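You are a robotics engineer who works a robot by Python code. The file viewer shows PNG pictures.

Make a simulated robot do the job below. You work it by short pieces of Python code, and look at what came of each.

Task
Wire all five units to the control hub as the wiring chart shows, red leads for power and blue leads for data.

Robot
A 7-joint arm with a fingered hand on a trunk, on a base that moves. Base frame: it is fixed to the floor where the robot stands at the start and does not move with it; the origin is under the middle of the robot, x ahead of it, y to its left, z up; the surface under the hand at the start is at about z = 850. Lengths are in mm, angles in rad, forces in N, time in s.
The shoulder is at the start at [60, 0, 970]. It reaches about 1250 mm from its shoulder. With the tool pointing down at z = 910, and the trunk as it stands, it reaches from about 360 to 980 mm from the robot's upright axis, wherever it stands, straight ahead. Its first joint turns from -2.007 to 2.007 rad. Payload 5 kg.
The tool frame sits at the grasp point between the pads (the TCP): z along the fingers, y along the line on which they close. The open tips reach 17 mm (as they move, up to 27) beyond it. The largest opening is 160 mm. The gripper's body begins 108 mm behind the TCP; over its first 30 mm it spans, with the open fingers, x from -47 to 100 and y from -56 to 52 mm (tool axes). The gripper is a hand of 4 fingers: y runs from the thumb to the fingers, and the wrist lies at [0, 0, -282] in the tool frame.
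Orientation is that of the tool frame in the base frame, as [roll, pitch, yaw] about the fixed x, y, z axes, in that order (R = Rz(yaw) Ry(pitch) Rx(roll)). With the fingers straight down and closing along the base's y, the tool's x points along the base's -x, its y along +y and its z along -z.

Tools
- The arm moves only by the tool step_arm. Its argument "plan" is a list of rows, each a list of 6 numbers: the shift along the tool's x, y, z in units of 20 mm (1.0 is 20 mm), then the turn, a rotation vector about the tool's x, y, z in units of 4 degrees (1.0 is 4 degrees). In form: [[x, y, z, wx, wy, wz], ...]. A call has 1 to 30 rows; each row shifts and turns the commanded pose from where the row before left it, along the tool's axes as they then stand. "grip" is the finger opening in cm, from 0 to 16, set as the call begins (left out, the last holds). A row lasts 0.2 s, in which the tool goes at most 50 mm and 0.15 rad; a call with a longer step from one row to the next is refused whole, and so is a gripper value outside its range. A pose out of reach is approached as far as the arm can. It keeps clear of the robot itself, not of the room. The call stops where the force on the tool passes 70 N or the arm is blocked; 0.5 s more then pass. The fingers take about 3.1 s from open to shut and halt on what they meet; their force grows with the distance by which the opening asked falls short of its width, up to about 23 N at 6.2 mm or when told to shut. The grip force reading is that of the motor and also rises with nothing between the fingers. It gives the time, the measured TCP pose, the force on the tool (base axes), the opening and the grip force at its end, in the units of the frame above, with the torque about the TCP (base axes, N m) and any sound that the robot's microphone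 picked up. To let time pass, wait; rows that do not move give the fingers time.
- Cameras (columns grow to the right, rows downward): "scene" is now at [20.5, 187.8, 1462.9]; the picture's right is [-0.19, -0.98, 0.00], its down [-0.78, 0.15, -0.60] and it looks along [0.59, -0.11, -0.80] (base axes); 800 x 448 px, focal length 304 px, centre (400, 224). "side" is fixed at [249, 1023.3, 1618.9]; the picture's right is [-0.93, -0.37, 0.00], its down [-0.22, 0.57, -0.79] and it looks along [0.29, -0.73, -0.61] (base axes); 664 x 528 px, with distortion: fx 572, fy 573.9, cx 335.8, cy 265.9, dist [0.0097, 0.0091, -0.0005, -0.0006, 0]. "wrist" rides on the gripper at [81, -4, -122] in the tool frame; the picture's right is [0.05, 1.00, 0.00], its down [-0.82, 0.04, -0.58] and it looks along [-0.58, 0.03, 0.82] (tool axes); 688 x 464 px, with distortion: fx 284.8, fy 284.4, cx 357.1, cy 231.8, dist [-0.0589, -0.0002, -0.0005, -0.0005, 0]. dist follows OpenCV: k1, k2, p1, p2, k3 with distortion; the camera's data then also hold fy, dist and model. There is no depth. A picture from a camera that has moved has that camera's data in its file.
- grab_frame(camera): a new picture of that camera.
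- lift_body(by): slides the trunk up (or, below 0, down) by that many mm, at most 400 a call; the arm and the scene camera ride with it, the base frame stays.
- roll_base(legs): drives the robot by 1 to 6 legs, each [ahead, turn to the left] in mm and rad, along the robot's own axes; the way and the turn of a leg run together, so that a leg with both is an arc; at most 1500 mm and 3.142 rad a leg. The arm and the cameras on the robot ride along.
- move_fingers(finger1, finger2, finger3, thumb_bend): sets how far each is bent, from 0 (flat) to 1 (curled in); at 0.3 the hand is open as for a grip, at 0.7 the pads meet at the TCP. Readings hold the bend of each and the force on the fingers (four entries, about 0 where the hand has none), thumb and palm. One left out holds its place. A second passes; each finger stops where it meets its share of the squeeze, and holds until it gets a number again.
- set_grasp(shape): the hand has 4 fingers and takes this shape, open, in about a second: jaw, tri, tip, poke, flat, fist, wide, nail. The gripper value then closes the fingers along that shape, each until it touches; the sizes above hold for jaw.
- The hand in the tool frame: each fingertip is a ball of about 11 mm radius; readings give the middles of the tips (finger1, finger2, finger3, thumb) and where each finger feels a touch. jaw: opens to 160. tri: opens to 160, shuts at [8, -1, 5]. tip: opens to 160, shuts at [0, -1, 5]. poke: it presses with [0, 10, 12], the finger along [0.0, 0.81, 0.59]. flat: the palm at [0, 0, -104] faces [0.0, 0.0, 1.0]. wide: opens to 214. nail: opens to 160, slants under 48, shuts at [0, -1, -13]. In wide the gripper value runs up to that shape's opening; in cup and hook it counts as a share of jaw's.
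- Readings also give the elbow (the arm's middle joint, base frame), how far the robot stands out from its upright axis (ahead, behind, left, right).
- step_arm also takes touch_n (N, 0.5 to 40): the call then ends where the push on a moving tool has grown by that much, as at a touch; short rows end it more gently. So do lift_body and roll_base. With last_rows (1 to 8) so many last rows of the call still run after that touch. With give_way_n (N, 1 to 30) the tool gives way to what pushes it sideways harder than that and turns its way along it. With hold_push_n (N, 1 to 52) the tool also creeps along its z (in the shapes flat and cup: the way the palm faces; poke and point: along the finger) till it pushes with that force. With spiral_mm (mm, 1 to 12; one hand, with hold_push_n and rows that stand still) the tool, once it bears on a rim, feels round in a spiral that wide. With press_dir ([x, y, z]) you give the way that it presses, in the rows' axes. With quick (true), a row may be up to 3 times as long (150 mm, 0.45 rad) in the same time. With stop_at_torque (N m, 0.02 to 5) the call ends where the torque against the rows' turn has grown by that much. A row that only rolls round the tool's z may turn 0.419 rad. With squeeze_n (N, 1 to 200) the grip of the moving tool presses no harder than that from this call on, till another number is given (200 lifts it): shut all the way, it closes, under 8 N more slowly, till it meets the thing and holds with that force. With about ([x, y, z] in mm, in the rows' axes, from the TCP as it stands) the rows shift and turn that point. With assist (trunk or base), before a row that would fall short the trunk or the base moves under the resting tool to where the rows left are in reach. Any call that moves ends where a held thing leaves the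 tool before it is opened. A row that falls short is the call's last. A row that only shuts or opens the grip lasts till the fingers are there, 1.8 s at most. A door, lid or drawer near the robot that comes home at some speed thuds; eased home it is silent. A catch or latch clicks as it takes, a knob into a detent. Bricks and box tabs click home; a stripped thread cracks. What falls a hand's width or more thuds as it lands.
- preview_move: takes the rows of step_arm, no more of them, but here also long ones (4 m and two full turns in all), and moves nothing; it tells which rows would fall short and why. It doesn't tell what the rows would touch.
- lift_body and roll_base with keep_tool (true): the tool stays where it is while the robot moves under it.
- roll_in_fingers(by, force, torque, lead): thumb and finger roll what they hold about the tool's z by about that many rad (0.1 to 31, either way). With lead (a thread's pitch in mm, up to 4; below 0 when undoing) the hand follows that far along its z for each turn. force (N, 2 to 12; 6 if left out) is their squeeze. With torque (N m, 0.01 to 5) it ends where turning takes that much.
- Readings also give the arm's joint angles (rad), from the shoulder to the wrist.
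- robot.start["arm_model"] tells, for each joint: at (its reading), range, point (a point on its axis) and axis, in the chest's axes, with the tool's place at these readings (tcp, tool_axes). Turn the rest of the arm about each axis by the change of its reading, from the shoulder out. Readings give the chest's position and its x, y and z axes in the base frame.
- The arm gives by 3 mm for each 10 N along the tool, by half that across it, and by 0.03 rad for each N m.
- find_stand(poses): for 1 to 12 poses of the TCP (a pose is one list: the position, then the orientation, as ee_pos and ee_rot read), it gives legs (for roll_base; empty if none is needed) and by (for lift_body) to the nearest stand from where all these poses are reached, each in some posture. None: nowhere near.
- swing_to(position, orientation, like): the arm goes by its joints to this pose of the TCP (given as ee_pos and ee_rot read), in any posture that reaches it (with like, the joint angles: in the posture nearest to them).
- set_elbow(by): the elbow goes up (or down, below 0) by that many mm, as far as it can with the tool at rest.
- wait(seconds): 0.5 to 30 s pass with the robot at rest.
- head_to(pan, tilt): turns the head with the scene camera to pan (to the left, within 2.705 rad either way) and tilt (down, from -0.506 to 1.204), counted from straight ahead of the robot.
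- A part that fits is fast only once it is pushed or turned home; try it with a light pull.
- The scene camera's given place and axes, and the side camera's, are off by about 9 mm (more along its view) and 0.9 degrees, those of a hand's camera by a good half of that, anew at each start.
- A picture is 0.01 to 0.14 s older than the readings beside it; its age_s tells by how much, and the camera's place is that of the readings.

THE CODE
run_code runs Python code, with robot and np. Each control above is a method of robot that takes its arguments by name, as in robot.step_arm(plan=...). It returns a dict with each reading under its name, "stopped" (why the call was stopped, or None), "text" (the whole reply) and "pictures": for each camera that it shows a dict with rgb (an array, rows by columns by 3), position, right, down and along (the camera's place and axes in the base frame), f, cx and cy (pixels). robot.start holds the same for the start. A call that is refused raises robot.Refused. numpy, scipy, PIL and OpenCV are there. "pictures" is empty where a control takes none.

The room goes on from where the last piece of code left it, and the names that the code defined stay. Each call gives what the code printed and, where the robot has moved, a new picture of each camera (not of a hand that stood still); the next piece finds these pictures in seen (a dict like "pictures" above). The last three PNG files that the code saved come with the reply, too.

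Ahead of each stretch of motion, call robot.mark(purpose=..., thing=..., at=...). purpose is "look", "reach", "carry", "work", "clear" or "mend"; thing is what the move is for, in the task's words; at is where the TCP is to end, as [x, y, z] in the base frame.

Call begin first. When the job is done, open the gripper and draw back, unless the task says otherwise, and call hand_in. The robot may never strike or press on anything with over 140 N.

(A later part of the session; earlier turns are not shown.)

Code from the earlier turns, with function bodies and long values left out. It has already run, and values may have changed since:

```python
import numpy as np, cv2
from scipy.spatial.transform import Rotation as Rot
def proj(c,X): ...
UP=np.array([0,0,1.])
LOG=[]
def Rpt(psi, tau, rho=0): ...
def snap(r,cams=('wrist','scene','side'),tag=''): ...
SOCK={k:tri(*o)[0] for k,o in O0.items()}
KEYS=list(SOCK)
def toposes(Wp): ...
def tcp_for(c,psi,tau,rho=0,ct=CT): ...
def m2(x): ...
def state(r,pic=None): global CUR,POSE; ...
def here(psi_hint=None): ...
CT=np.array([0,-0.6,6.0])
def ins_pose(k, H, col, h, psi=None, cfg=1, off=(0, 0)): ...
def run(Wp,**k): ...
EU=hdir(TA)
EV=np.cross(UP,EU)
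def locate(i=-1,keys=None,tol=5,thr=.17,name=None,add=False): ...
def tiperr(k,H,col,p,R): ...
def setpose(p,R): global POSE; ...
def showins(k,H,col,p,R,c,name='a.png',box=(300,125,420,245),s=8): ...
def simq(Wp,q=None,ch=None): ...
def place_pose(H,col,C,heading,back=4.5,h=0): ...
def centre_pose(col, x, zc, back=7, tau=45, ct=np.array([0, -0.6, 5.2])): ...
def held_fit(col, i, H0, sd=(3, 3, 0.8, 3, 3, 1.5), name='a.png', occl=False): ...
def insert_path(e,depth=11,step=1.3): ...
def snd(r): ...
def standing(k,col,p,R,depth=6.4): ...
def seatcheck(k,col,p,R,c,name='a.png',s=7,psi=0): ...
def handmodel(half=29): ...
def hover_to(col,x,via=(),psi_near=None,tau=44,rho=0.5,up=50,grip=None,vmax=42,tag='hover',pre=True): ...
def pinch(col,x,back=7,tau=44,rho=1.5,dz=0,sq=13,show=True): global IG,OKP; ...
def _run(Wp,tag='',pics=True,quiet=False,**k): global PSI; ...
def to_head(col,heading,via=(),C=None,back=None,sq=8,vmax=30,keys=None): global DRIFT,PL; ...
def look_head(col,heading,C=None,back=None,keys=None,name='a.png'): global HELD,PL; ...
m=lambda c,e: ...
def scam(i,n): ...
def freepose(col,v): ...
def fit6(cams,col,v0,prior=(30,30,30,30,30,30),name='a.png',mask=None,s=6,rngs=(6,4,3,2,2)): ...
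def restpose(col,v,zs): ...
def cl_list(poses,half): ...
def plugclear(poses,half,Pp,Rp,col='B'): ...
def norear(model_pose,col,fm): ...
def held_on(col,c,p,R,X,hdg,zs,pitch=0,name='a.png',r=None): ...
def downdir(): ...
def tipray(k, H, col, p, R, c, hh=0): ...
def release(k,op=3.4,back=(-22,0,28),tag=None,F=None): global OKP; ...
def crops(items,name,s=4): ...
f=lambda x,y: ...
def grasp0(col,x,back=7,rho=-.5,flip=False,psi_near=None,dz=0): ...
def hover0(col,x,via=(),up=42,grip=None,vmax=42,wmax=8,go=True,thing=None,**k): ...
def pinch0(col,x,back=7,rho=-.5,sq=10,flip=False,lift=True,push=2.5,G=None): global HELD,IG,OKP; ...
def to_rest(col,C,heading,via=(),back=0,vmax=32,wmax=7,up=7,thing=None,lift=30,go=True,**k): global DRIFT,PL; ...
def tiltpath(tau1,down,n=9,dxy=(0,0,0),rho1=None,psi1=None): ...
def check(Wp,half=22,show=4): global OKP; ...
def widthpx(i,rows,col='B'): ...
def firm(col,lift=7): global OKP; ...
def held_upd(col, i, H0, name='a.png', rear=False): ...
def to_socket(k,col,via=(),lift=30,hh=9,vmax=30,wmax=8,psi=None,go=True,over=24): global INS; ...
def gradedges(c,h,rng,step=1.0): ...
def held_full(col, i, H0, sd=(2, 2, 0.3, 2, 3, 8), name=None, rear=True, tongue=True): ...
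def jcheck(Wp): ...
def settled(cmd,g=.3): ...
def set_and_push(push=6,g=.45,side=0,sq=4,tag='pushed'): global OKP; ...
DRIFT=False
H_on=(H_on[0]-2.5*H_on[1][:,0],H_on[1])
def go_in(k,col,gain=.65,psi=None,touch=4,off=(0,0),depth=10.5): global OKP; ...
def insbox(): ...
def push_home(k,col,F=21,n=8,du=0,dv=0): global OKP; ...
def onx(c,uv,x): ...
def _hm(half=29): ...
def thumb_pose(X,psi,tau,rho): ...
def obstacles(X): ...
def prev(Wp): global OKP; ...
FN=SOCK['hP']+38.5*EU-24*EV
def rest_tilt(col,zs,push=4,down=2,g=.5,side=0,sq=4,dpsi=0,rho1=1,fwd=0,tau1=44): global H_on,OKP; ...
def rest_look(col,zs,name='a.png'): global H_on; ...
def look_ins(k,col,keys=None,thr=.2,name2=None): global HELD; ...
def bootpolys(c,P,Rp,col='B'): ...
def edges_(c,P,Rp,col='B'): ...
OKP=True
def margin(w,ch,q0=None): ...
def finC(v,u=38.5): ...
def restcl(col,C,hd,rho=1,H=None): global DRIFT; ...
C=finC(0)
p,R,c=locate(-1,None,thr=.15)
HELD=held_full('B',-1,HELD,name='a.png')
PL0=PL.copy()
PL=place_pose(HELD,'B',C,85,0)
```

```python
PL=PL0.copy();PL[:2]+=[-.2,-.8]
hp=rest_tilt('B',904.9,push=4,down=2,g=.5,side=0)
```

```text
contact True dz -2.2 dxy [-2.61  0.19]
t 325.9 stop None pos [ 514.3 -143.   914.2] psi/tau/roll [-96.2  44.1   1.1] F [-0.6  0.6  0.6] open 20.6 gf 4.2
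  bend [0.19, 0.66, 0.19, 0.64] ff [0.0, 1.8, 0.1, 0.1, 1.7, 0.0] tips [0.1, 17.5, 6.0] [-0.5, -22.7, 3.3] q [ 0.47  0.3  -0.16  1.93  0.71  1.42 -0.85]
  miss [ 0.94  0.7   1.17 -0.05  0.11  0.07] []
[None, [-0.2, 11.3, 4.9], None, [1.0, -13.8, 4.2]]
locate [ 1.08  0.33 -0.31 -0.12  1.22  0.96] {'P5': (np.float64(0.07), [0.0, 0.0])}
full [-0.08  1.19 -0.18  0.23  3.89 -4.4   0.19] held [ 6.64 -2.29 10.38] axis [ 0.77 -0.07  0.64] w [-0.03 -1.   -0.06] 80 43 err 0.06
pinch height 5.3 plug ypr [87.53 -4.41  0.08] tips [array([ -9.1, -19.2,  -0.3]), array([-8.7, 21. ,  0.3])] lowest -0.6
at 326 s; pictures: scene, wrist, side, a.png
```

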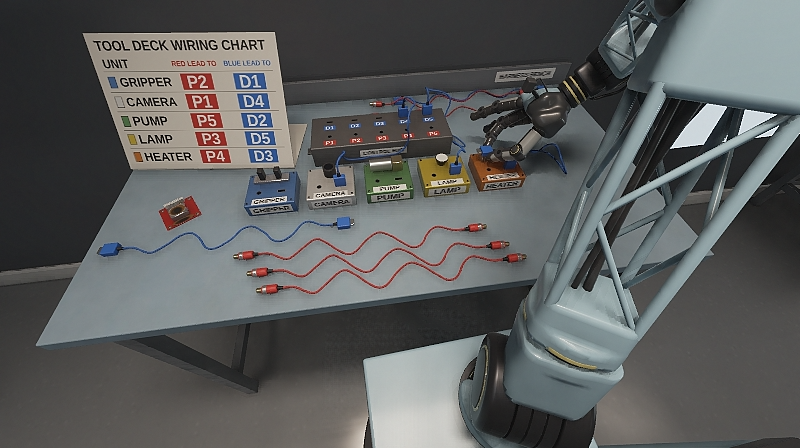

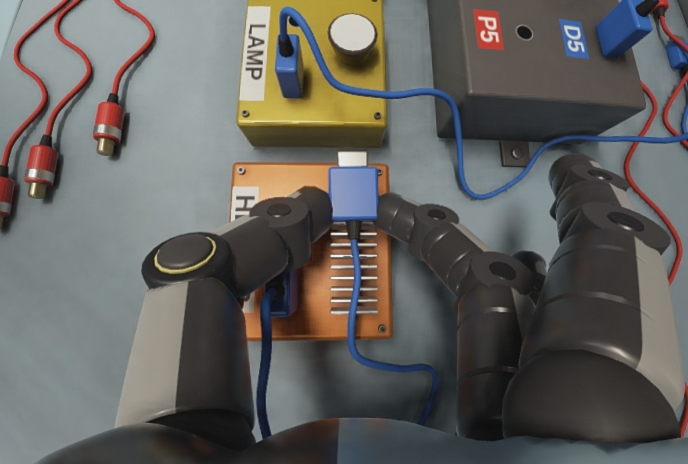

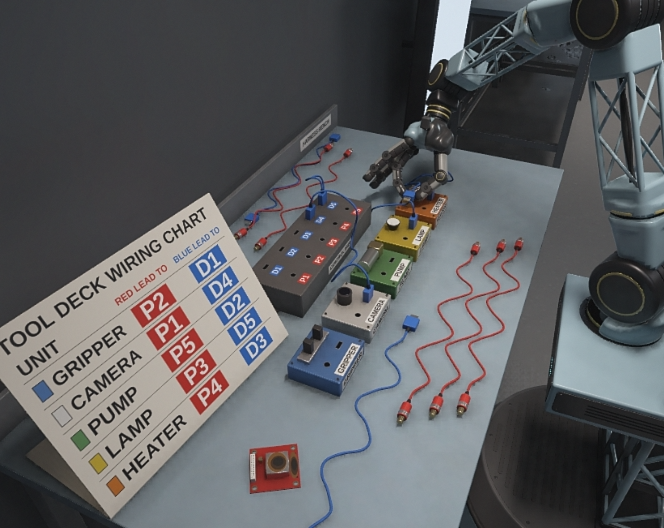

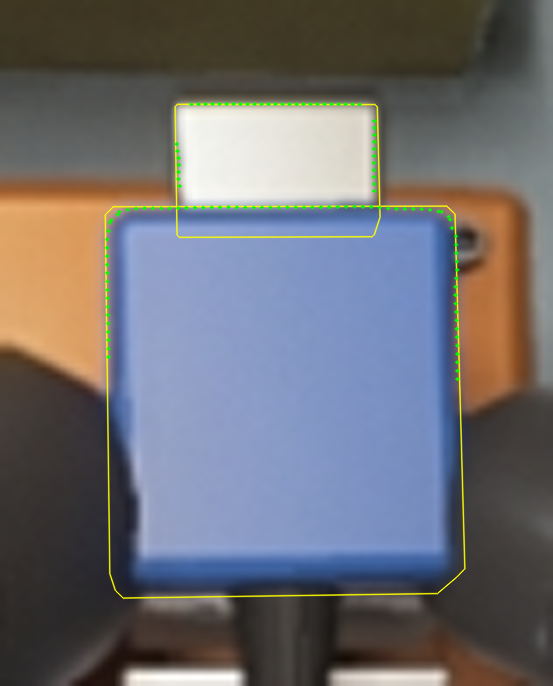

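```python
r=firm('B')
HELD=held_full('B',-1,H_on,name='a.png')
print([np.round(HELD[1].T@(np.array(CUR['fingertips'][k])-HELD[0]),1) for k in(1,3)])
I=ins_pose('D3',HELD,'B',9);print(I,cl_list(toposes([I+[0,0,-18.5,0,0,0]]),22)[:5])
```

```text
t 328.5 stop None pos [ 513.  -143.1  919.4] psi/tau/roll [-96.2  44.1   1.1] F [-0.06 -0.09 -0.02] open 132.2 gf 18.8
  bend [0.03, 0.67, 0.03, 0.65] ff [0.0, 19.1, 0.0, 0.0, 19.1, 0.1] tips [0.0, 16.9, 4.9] [-0.2, -20.2, 2.3] q [ 0.47  0.3  -0.16  1.93  0.7   1.42 -0.84]
[None, [0.1, 11.8, 4.4], None, [-0.4, -13.9, 2.6]]
full [-0.25 -0.61 -0.05  0.29  0.92  0.17  0.12] held [ 6.41 -1.79 10.29] axis [ 0.77 -0.08  0.64] w [-0.04 -1.   -0.08] 78 43 err 0.09
[array([ -9.9, -17.9,   0.6]), array([-8.7, 19.2,  1.3])]
[698.92 102.24 954.85  -1.53 -50.25   4.69] [(np.float64(5.5), 'hub', 'nail'), (np.float64(6.9), 'plug D4', 'thumb'), (np.float64(17.3), 'feat p', 'cam'), (np.float64(42.4), 'unit p', 'cam'), (np.float64(53.7), 'plug D5', 'thumb')]
at 329 s; pictures: scene, wrist, side, a.png
```

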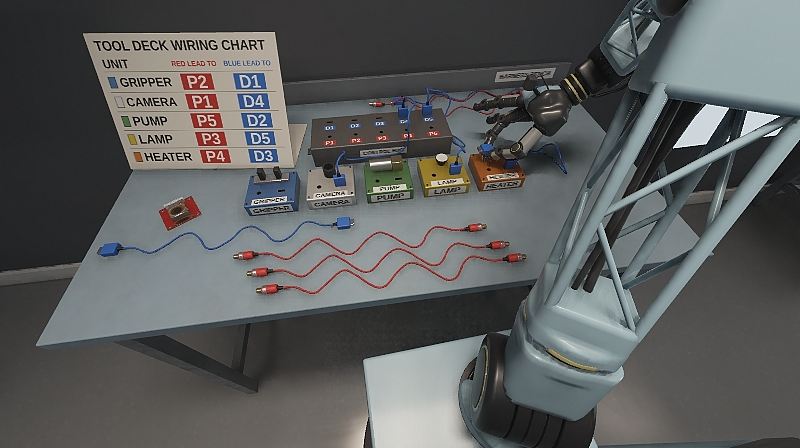

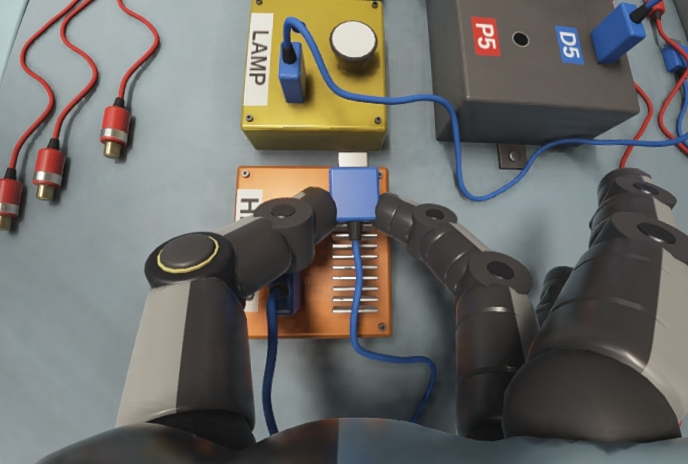

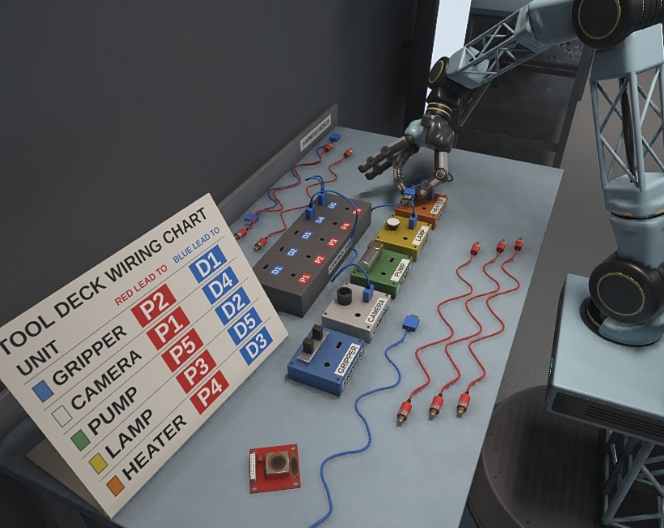

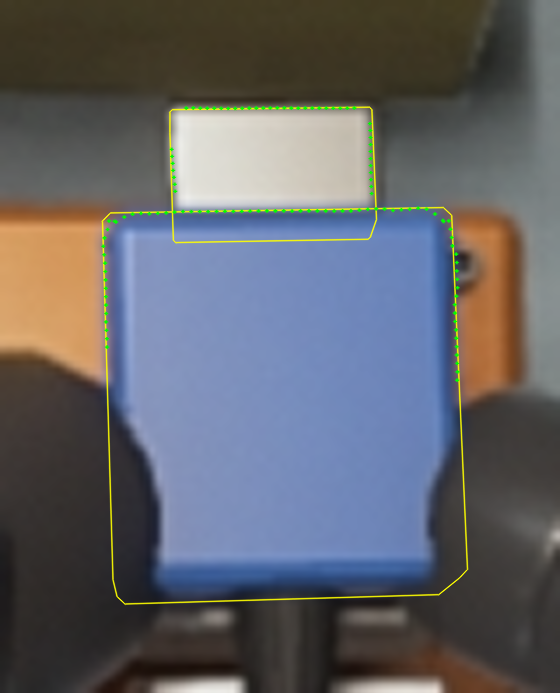

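```python
via=[np.r_[545,-105,990,-82,28,1],np.r_[640,40,1020,-35,-18,3]]
Wp=to_socket('D3','B',via,go=False);jcheck(Wp)
robot.mark(purpose='carry',thing='blue lead of the heater to socket D3',at=INS[:3].round().tolist())
r=run(Wp,tag='hover D3');print(r.get('touch'))
e=look_ins('D3','B',name2='b.png')
```

```text
ins [698.92 102.24 954.85  -1.53 -50.25   4.69] [(np.float64(5.5), 'hub', 'nail'), (np.float64(6.9), 'plug D4', 'thumb'), (np.float64(17.3), 'feat p', 'cam'), (np.float64(42.4), 'unit p', 'cam')]
clear: feat h/f2 2.5@0, feat h/thumb 4.7@0, plug hD/thumb 9.6@0, unit h/nail 13.8@0
21 rows; every row is in reach
joint margins [1.48 0.37 2.4  0.4  1.38 0.54 2.16] j2min 0.05 ikerr 0.000 end [-0.28  0.1  -0.09  2.16 -1.49  0.11  0.13]
t 333.9 stop None pos [699.  101.9 955.2] psi/tau/roll [ -1.5 -50.1   4.7] F [ 0.   0.  -0.7] open 134.0 gf 19.0
  bend [0.02, 0.67, 0.01, 0.65] ff [0.0, 19.0, 0.0, 0.0, 19.1, 0.0] tips [0.0, 16.9, 4.9] [-0.2, -20.2, 2.3] q [-0.4   0.1  -0.21  2.16 -1.45  0.1   0.09]
  miss [ 0.88  0.42 -0.36 -0.06  0.13 -0.11] []
[None, [-0.5, 11.8, 5.0], None, [-0.6, -14.1, 3.6]]
locate [-1.22  0.62 -1.08 -2.09  0.44  0.94] {'D1': (np.float64(0.1), [0.0, 0.1]), 'D2': (np.float64(0.16), [0.5, 0.2]), 'P2': (np.float64(0.13), [-0.2, -0.1]), 'P4': (np.float64(0.14), [-0.1, -0.0])}
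full [ 0.98  0.37 -0.07 -1.16 -2.49 -7.82  0.37] held [ 7.66 -1.89 10.06] axis [ 0.85 -0.03  0.53] w [-0.02 -1.   -0.03] 83 50 err 0.11
tip rel. socket (u,v,h) [-4.16  0.09  9.02] lean u,v [-7.82  2.35] yaw 1.0
at 334 s; pictures: scene, wrist, side, b.png, a.png
```

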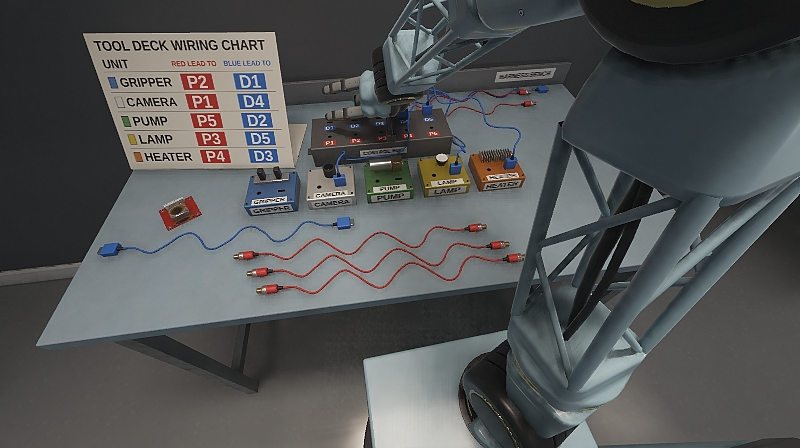

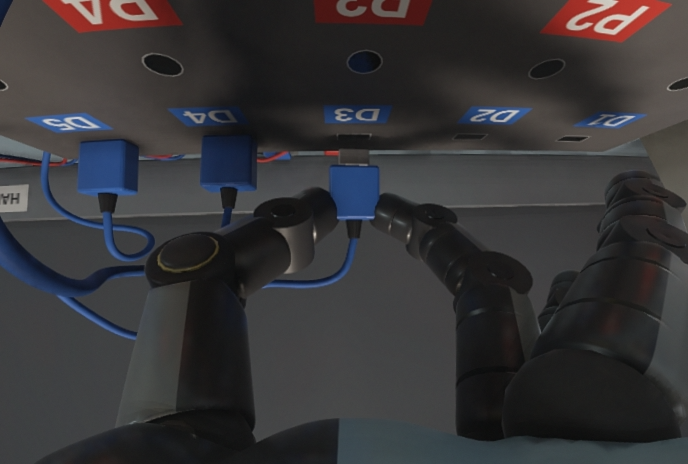

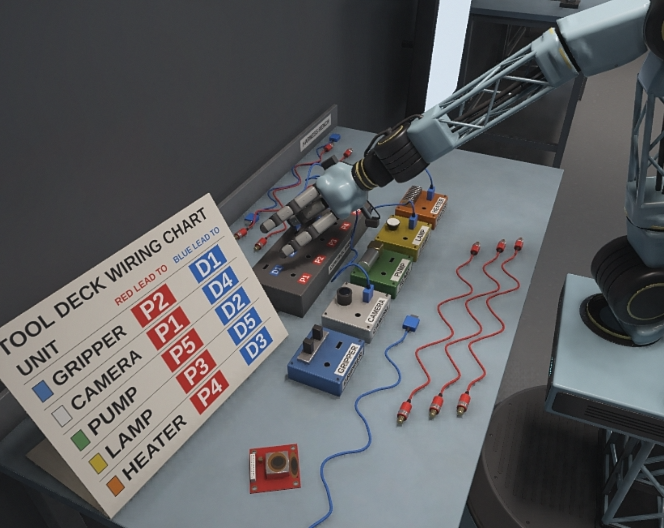

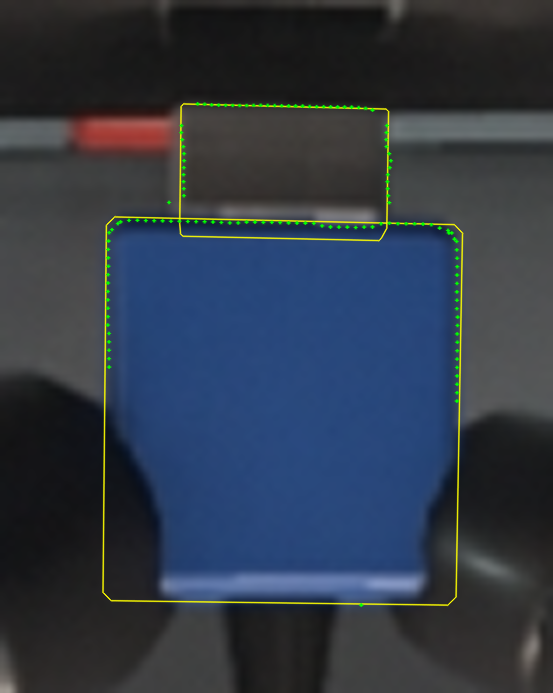

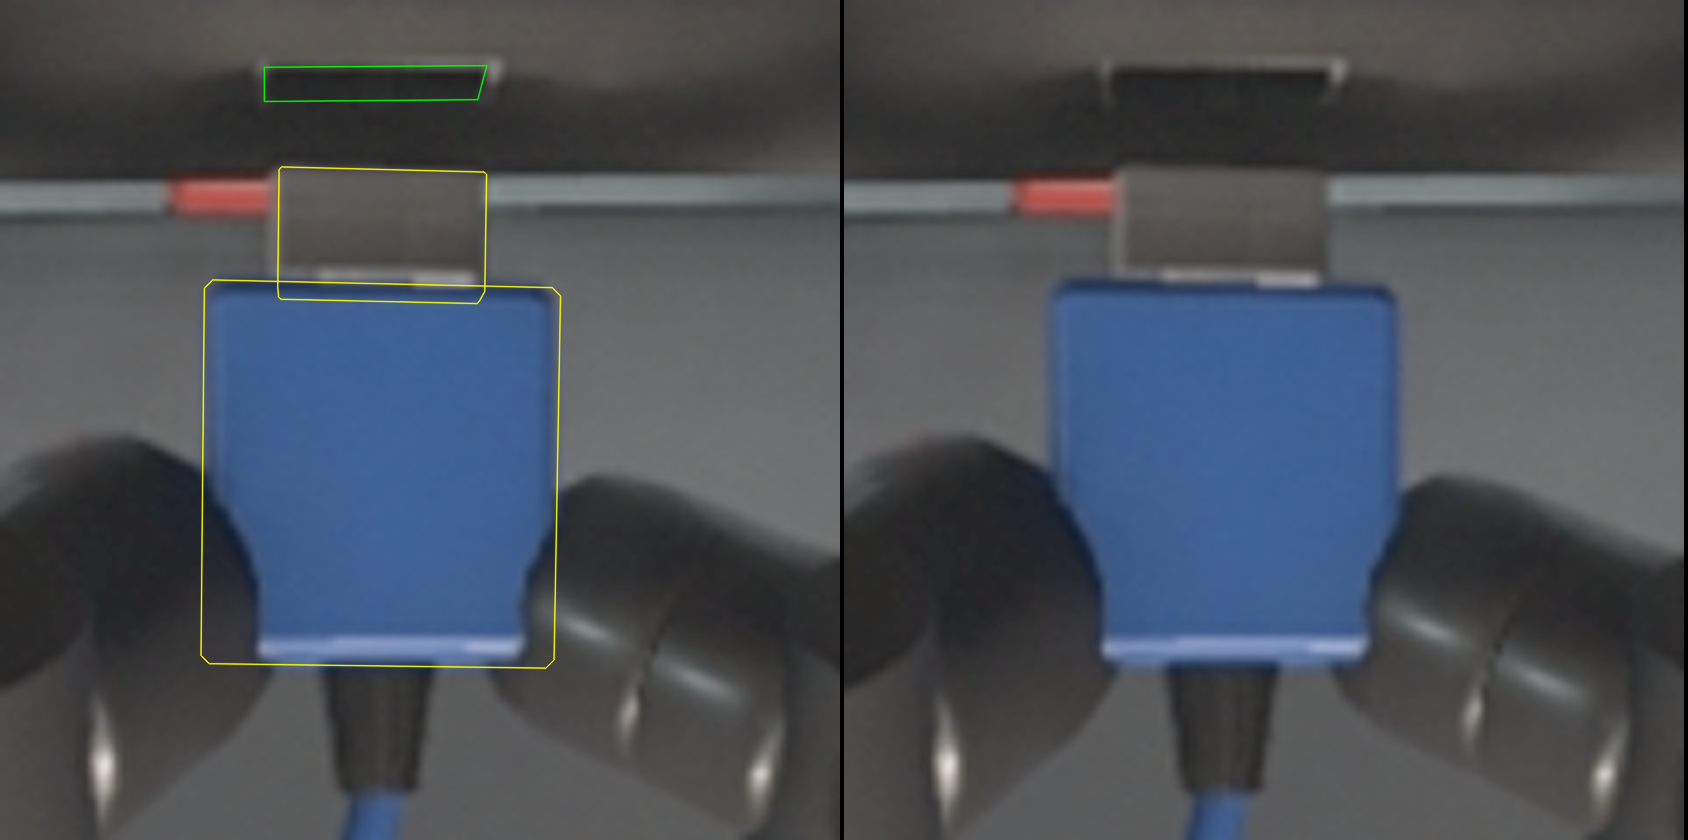

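```python
i0=[i for i,l in enumerate(LOG) if l['tag']=='firm'][-1]
crops([(LOG[i0]['wrist'],(318,142,392,250)),(LOG[-1]['wrist'],(318,142,392,250))],'a.png',s=10)
def prof(i,y0,y1,x0=318,x1=392):
    a=LOG[i]['wrist']['rgb'][y0:y1,x0:x1].astype(float).mean(0);return a
for i in(i0,-1):
    for y in(171,176,181):
        a=prof(i,y,y+4);s=(a[:,2]-a[:,0]);mid=s[25:50].mean();l=s[3:8].mean();r_=s[-8:-3].mean()
        w=np.clip((s[:37]-l)/(mid-l),0,1)[6:].sum()+np.clip((s[37:]-r_)/(mid-r_),0,1)[:-6].sum();print(i,y,round(w,2),end='; ')
    print()
```

```text
122 171 50.24; 122 176 49.99; 122 181 49.15; 
-1 171 49.01; -1 176 48.98; -1 181 48.72;
at 334 s; pictures: a.png
```

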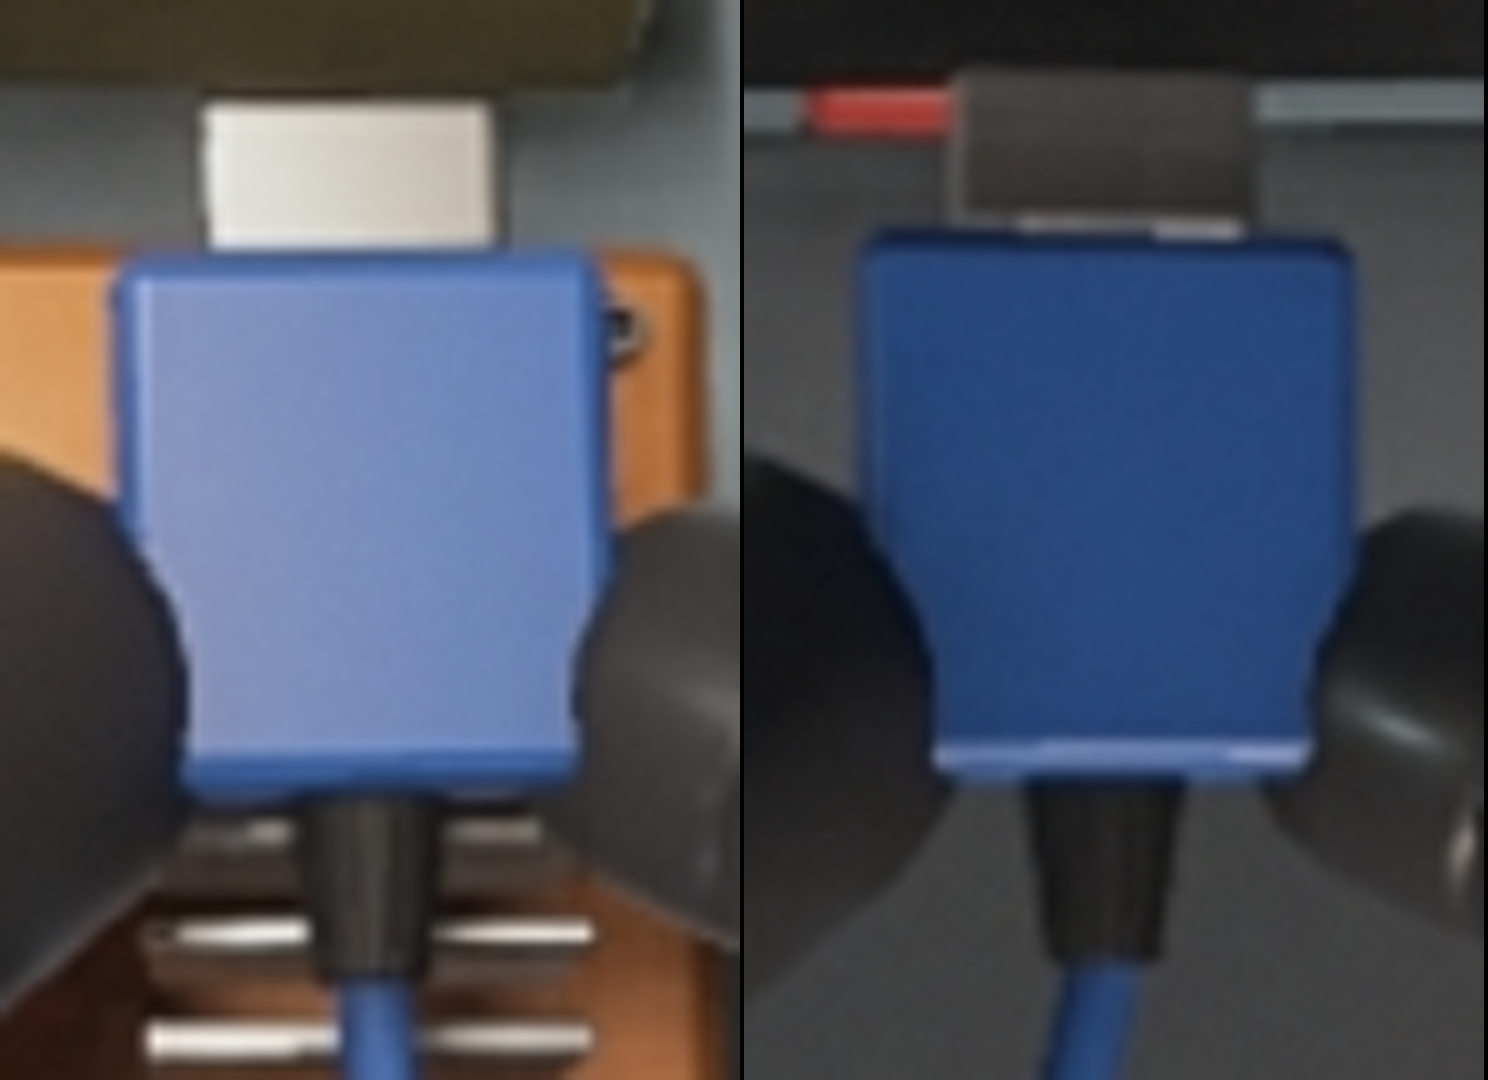

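```python
from scipy.ndimage import map_coordinates
def prof1(c,P,Rp,y,z,t,chan):
    X=P+np.outer(t,Rp[:,0])+y*Rp[:,1]+z*Rp[:,2];uv=proj(c,X);im=chan(c['rgb'].astype(float))
    return map_coordinates(im,[uv[:,1],uv[:,0]],order=3)
blue=lambda a:a[...,2]-a[...,0]
def edge_t(c,P,Rp,ys,z,t0,chan,w=2.5):
    t=np.arange(t0-w,t0+w,.05);v=np.mean([prof1(c,P,Rp,y,z,t,chan) for y in ys],0)
    a,b=v[:8].mean(),v[-8:].mean();return t[0]+((v-b)/(a-b)).clip(0,1).sum()*.05
def cue(c,P,Rp,show=''):
    s=np.sign(Rp[:,2]@(c['position']-P));zf=s*5.6
    fr=edge_t(c,P,Rp,[-10,-9,9,10],zf,13.9,blue);re=edge_t(c,P,Rp,[-6.5,-6,6,6.5],zf,-13.9,blue);bo=edge_t(c,P,Rp,[-.6,0,.6],s*2.0,-23,blue,3)
    d=c['position']-P;print(show,'front %.2f rear %.2f boot %.2f | len %.2f boot-mid %.2f view %.1f'%(fr,re,bo,fr-re,bo-(fr+re)/2,np.degrees(np.arcsin(d@Rp[:,0]/np.linalg.norm(d)))))
p,R,c=locate(-1,[q for q in KEYS],thr=.2)
for k in('D4','D5'):
    Rp=np.array([-UP,-EV,np.cross(-UP,-EV)]).T;cue(c,SOCK[k]+UP*13.9,Rp,k)
def pitched(H,d):
    Rr=H[1]@Rot.from_rotvec(np.radians([0,d,0])).as_matrix();return CT-Rr@(H[1].T@(CT-H[0])),Rr
for d in(0,4,8,12):
    H=pitched(HELD,d);cue(c,p+R@H[0],R@H[1],'held %+d (axis z %.2f)'%(d,H[1][2,0]))
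```

```text
locate [-1.22  0.62 -1.08 -2.09  0.44  0.94] {'D1': (np.float64(0.1), [0.0, 0.1]), 'D2': (np.float64(0.16), [0.5, 0.2]), 'P2': (np.float64(0.13), [-0.2, -0.1]), 'P4': (np.float64(0.14), [-0.1, -0.0])}
D4 front 13.59 rear -16.02 boot -23.49 | len 29.60 boot-mid -22.27 view -17.0
D5 front 13.34 rear -15.03 boot -23.57 | len 28.36 boot-mid -22.72 view -14.2
held +0 (axis z 0.53) front 13.63 rear -14.00 boot -23.79 | len 27.63 boot-mid -23.60 view -4.1
held +4 (axis z 0.59) front 13.52 rear -14.32 boot -23.92 | len 27.84 boot-mid -23.52 view -8.1
held +8 (axis z 0.64) front 13.53 rear -14.73 boot -24.11 | len 28.26 boot-mid -23.50 view -12.1
held +12 (axis z 0.69) front 13.64 rear -15.16 boot -24.35 | len 28.80 boot-mid -23.59 view -16.0
at 334 s; pictures: none, as the robot has not moved
```

```python
HELD=pitched(HELD,4);setpose(p,R);tiperr('D3',HELD,'B',p,R)
e=go_in('D3','B',gain=.7,off=(0,.2))
```

```text
tip rel. socket (u,v,h) [-1.98  0.13  8.75] lean u,v [-3.85  2.44] yaw 1.0
correction [-0.3  1.4 -0.2 -0.8 -3.8 -2.6] [(np.float64(2.0), 'hub', 'f1'), (np.float64(9.0), 'feat p', 'cam'), (np.float64(9.2), 'plug D4', 'thumb')]
t 336.4 stop stopped in row 10: the force on the tool changed by as much as was asked; the commanded pose now lies on the row's line, as far along as the tool got pos [698.5 102.6 943.2] psi/tau/roll [ -2.2 -54.    2.1] F [0.3 1.9 0. ] open 133.9 gf 19.6
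  bend [0.02, 0.67, 0.01, 0.65] ff [0.0, 20.1, 0.0, 0.0, 18.8, 0.1] tips [0.0, 17.6, 6.0] [-0.2, -20.2, 2.3] q [-0.37  0.12 -0.14  2.21 -2.09  0.21  0.73]
  miss [ 1.09 -0.24  7.63  0.09  0.06  0.09] []
locate [-0.21 -0.23 -0.77 -0.8   1.32  0.33] {'D1': (np.float64(0.09), [0.1, -0.0]), 'D2': (np.float64(0.15), [-0.2, 0.3]), 'P2': (np.float64(0.2), [-0.1, -0.2]), 'P4': (np.float64(0.1), [0.0, -0.0])}
tip rel. socket (u,v,h) [ 0.34  0.05 -1.88] lean u,v [-0.01  0.11] yaw 0.2
if touching: u,v [-5.95 -0.2 ] shift along ray -6.57
at 336 s; pictures: scene, wrist, side, a.png
```

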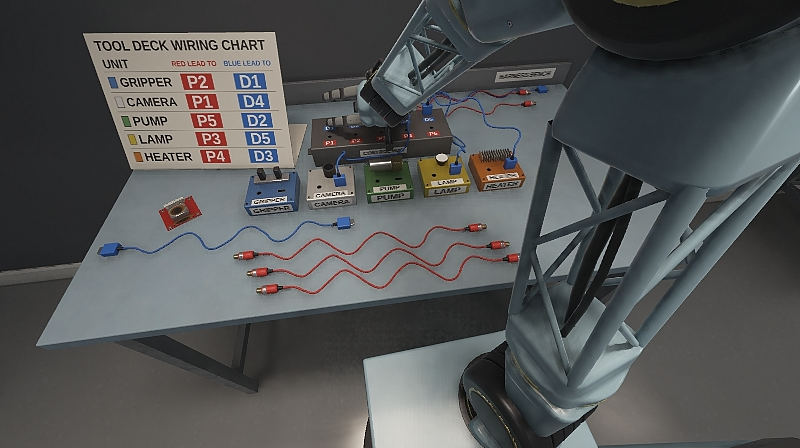

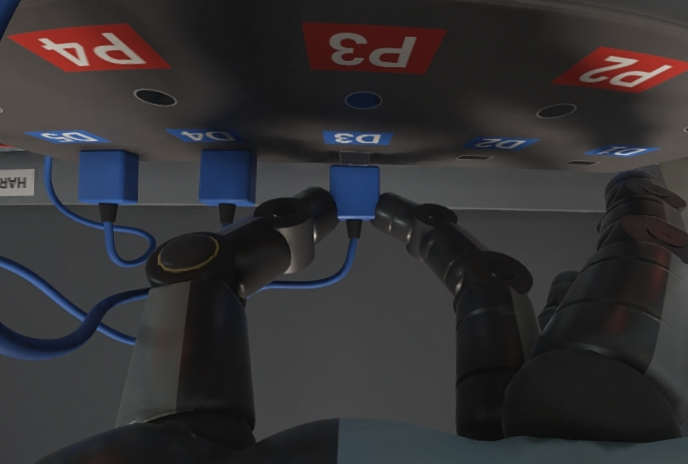

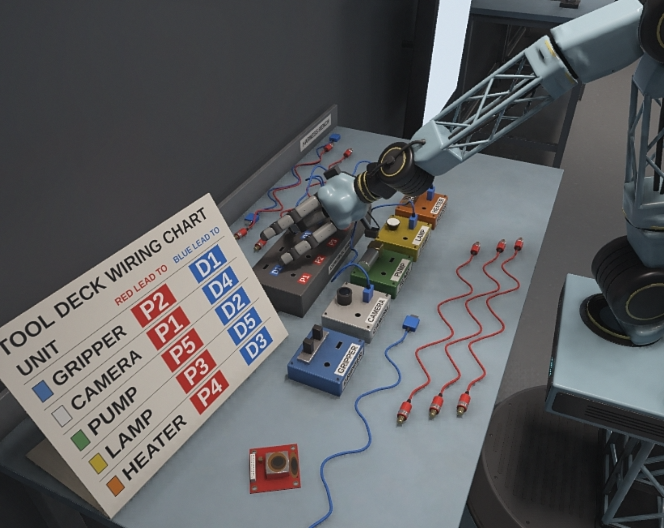

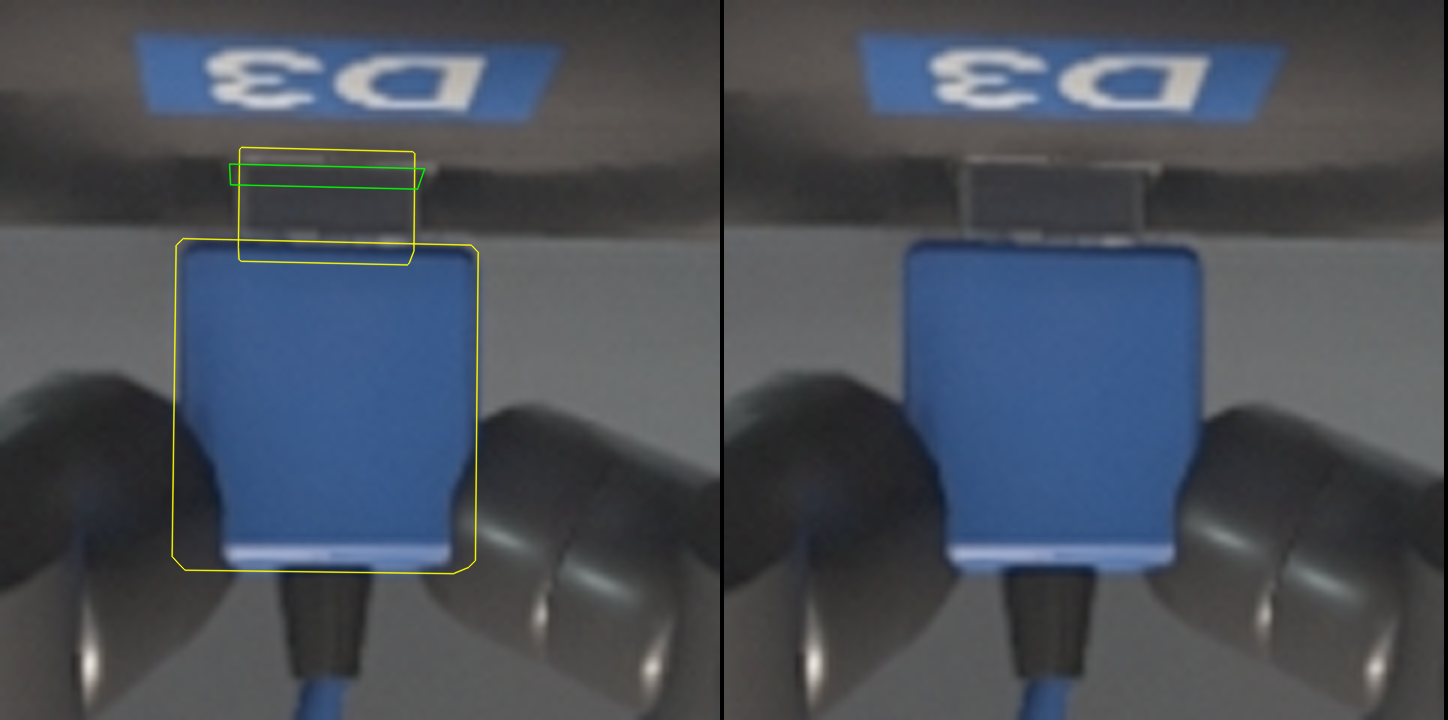

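```python
def push_home(k,col,F=21,n=8,du=0,dv=0,dtau=0,drho=0,show=True):
    global OKP,HELD
    b=here();OKP=True;z0=CUR['ee_pos'][2];c0=b[:3]+Rpt(*b[3:])@CT
    W=[tcp_for(c0+f*(du*EU+dv*EV),b[3],b[4]+f*dtau,b[5]+f*drho) for f in [0,.4,.8]+[1]*(n-2)]
    r=run(np.array(W),pics=False,hold_push_n=F,press_dir=downdir());print(r['force'],r.get('touch'),'sank %.1f'%(z0-r['ee_pos'][2]))
    if dtau: HELD=pitched(HELD,dtau*np.sign(HELD[1][1,1])*-1) if False else HELD
    snap(r,cams=('wrist',),tag='home '+k)
    p,R,c=locate(-1,[q for q in KEYS if q!=k],thr=.25);setpose(p,R);e=tiperr(k,HELD,col,p,R)
    if show: showins(k,HELD,col,p,R,c,s=4,box=insbox())
    return e
e=push_home('D3','B',F=21,dtau=2.5)
```

```text
t 338.1 stop None pos [698.5 103.7 935.8] psi/tau/roll [ -2.1 -52.4   2.2] F [ 2.61  2.43 14.09] open 133.9 gf 21.7
  bend [0.02, 0.67, 0.01, 0.65] ff [0.0, 22.9, 0.1, 0.1, 20.1, 0.1] tips [0.0, 17.6, 6.0] [-0.2, -20.2, 2.3] q [-0.38  0.13 -0.16  2.2  -2.02  0.18  0.66]
  miss [-0.54 -0.56 -7.26  0.05 -0.79  0.06] []
[3.7, 2.3, 18.3] [None, [-0.7, 13.3, 5.2], None, [-0.1, -13.2, 3.1]] sank 7.4
locate [-0.08 -0.64 -0.29 -0.41 -1.11 -0.09] {'D1': (np.float64(0.08), [-0.1, -0.0]), 'D2': (np.float64(0.14), [0.4, 0.3]), 'P2': (np.float64(0.25), [-0.1, -0.2]), 'P4': (np.float64(0.14), [-0.0, -0.0])}
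tip rel. socket (u,v,h) [ -0.57  -0.35 -10.21] lean u,v [-1.7   0.12] yaw 0.2
at 338 s; pictures: scene, wrist, side, a.png
```

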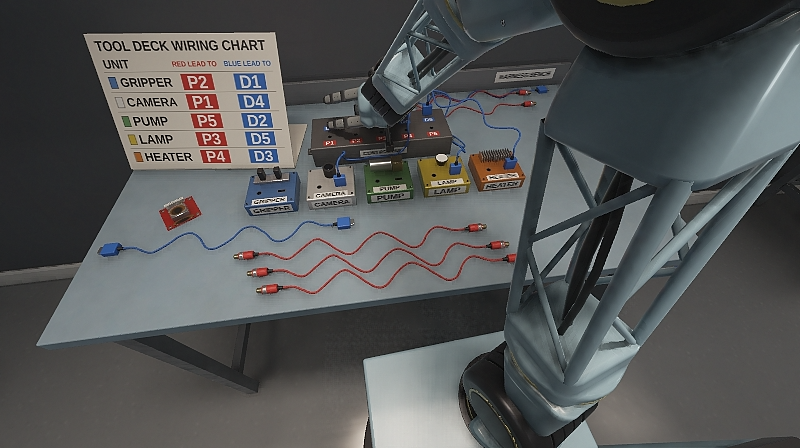

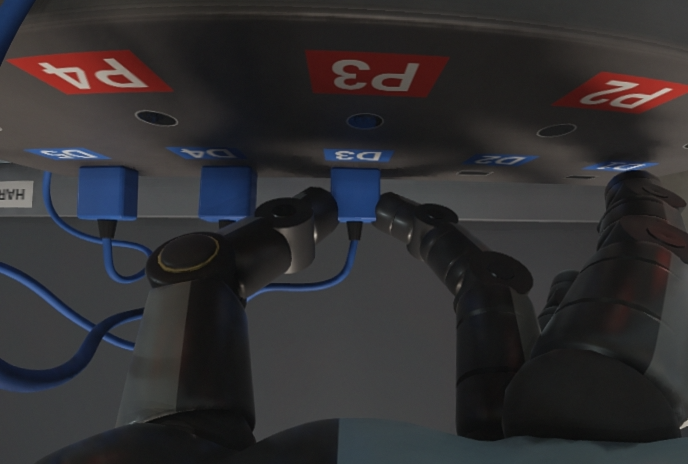

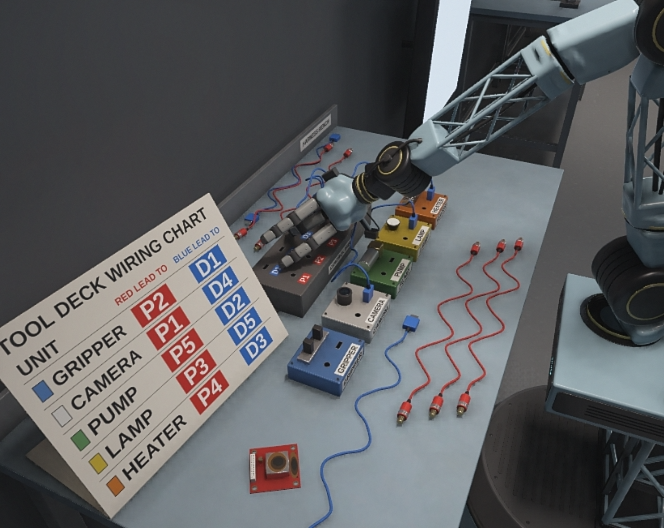

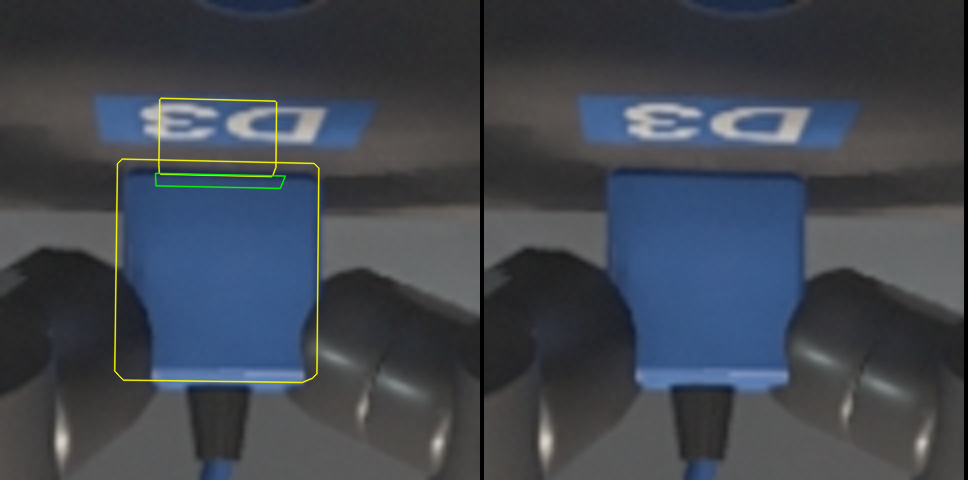

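```python
r=release('D3',back=(-26,0,40))
L=LOG[-1]
crops([(L['side'],(230,110,470,300))],'b.png',s=6)
crops([(L['scene'],(300,70,580,200))],'c.png',s=6)
p,R,c=locate(-1,None,thr=.2);setpose(p,R)
seatcheck('D3','B',p,R,c,name=None);seatcheck('D4','B',p,R,c,name=None);seatcheck('D5','B',p,R,c,name=None)
```

```text
unloaded [2.1, 1.6, 3.6]
open 32.3 [0.1, 0.0, 0.1, 0.1, 0.0, 0.1] [0.5, 0.4, 0.0]
t 341.7 stop None pos [673.4 106.4 974.7] psi/tau/roll [ -2.3 -51.7   2.1] F [ 0.3 -1.1 -0.5] open 32.9 gf 0.1
  bend [0.02, 0.62, 0.01, 0.62] ff [0.0, 0.1, 0.0, 0.1, 0.1, 0.1] tips [-0.5, 25.9, 7.1] [-0.9, -29.9, 4.6] q [-0.45  0.03 -0.2   2.2  -1.46  0.19  0.1 ]
  miss [ 0.53  1.02 -0.59 -0.15  0.11  0.02] []
locate [-0.14  0.32 -0.6  -2.44  1.16  1.31] {'D1': (np.float64(0.13), [-0.1, 0.1]), 'D2': (np.float64(0.11), [0.1, 0.3]), 'P1': (np.float64(0.09), [0.0, 0.0]), 'P2': (np.float64(0.09), [0.0, -0.1]), 'P3': (np.float64(0.17), [-0.0, -0.1]), 'P4': (np.float64(0.1), [-0.1, -0.0]), 'P5': (np.float64(0.08), [0.0, 0.0])}
seat D3 v,h,lean [0.11 0.2  0.33] err 0.41
seat D4 v,h,lean [-0.06 -0.1   1.23] err 0.49
seat D5 v,h,lean [-0.51  0.33 -0.31] err 0.37
at 342 s; pictures: scene, wrist, side, b.png, c.png
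```

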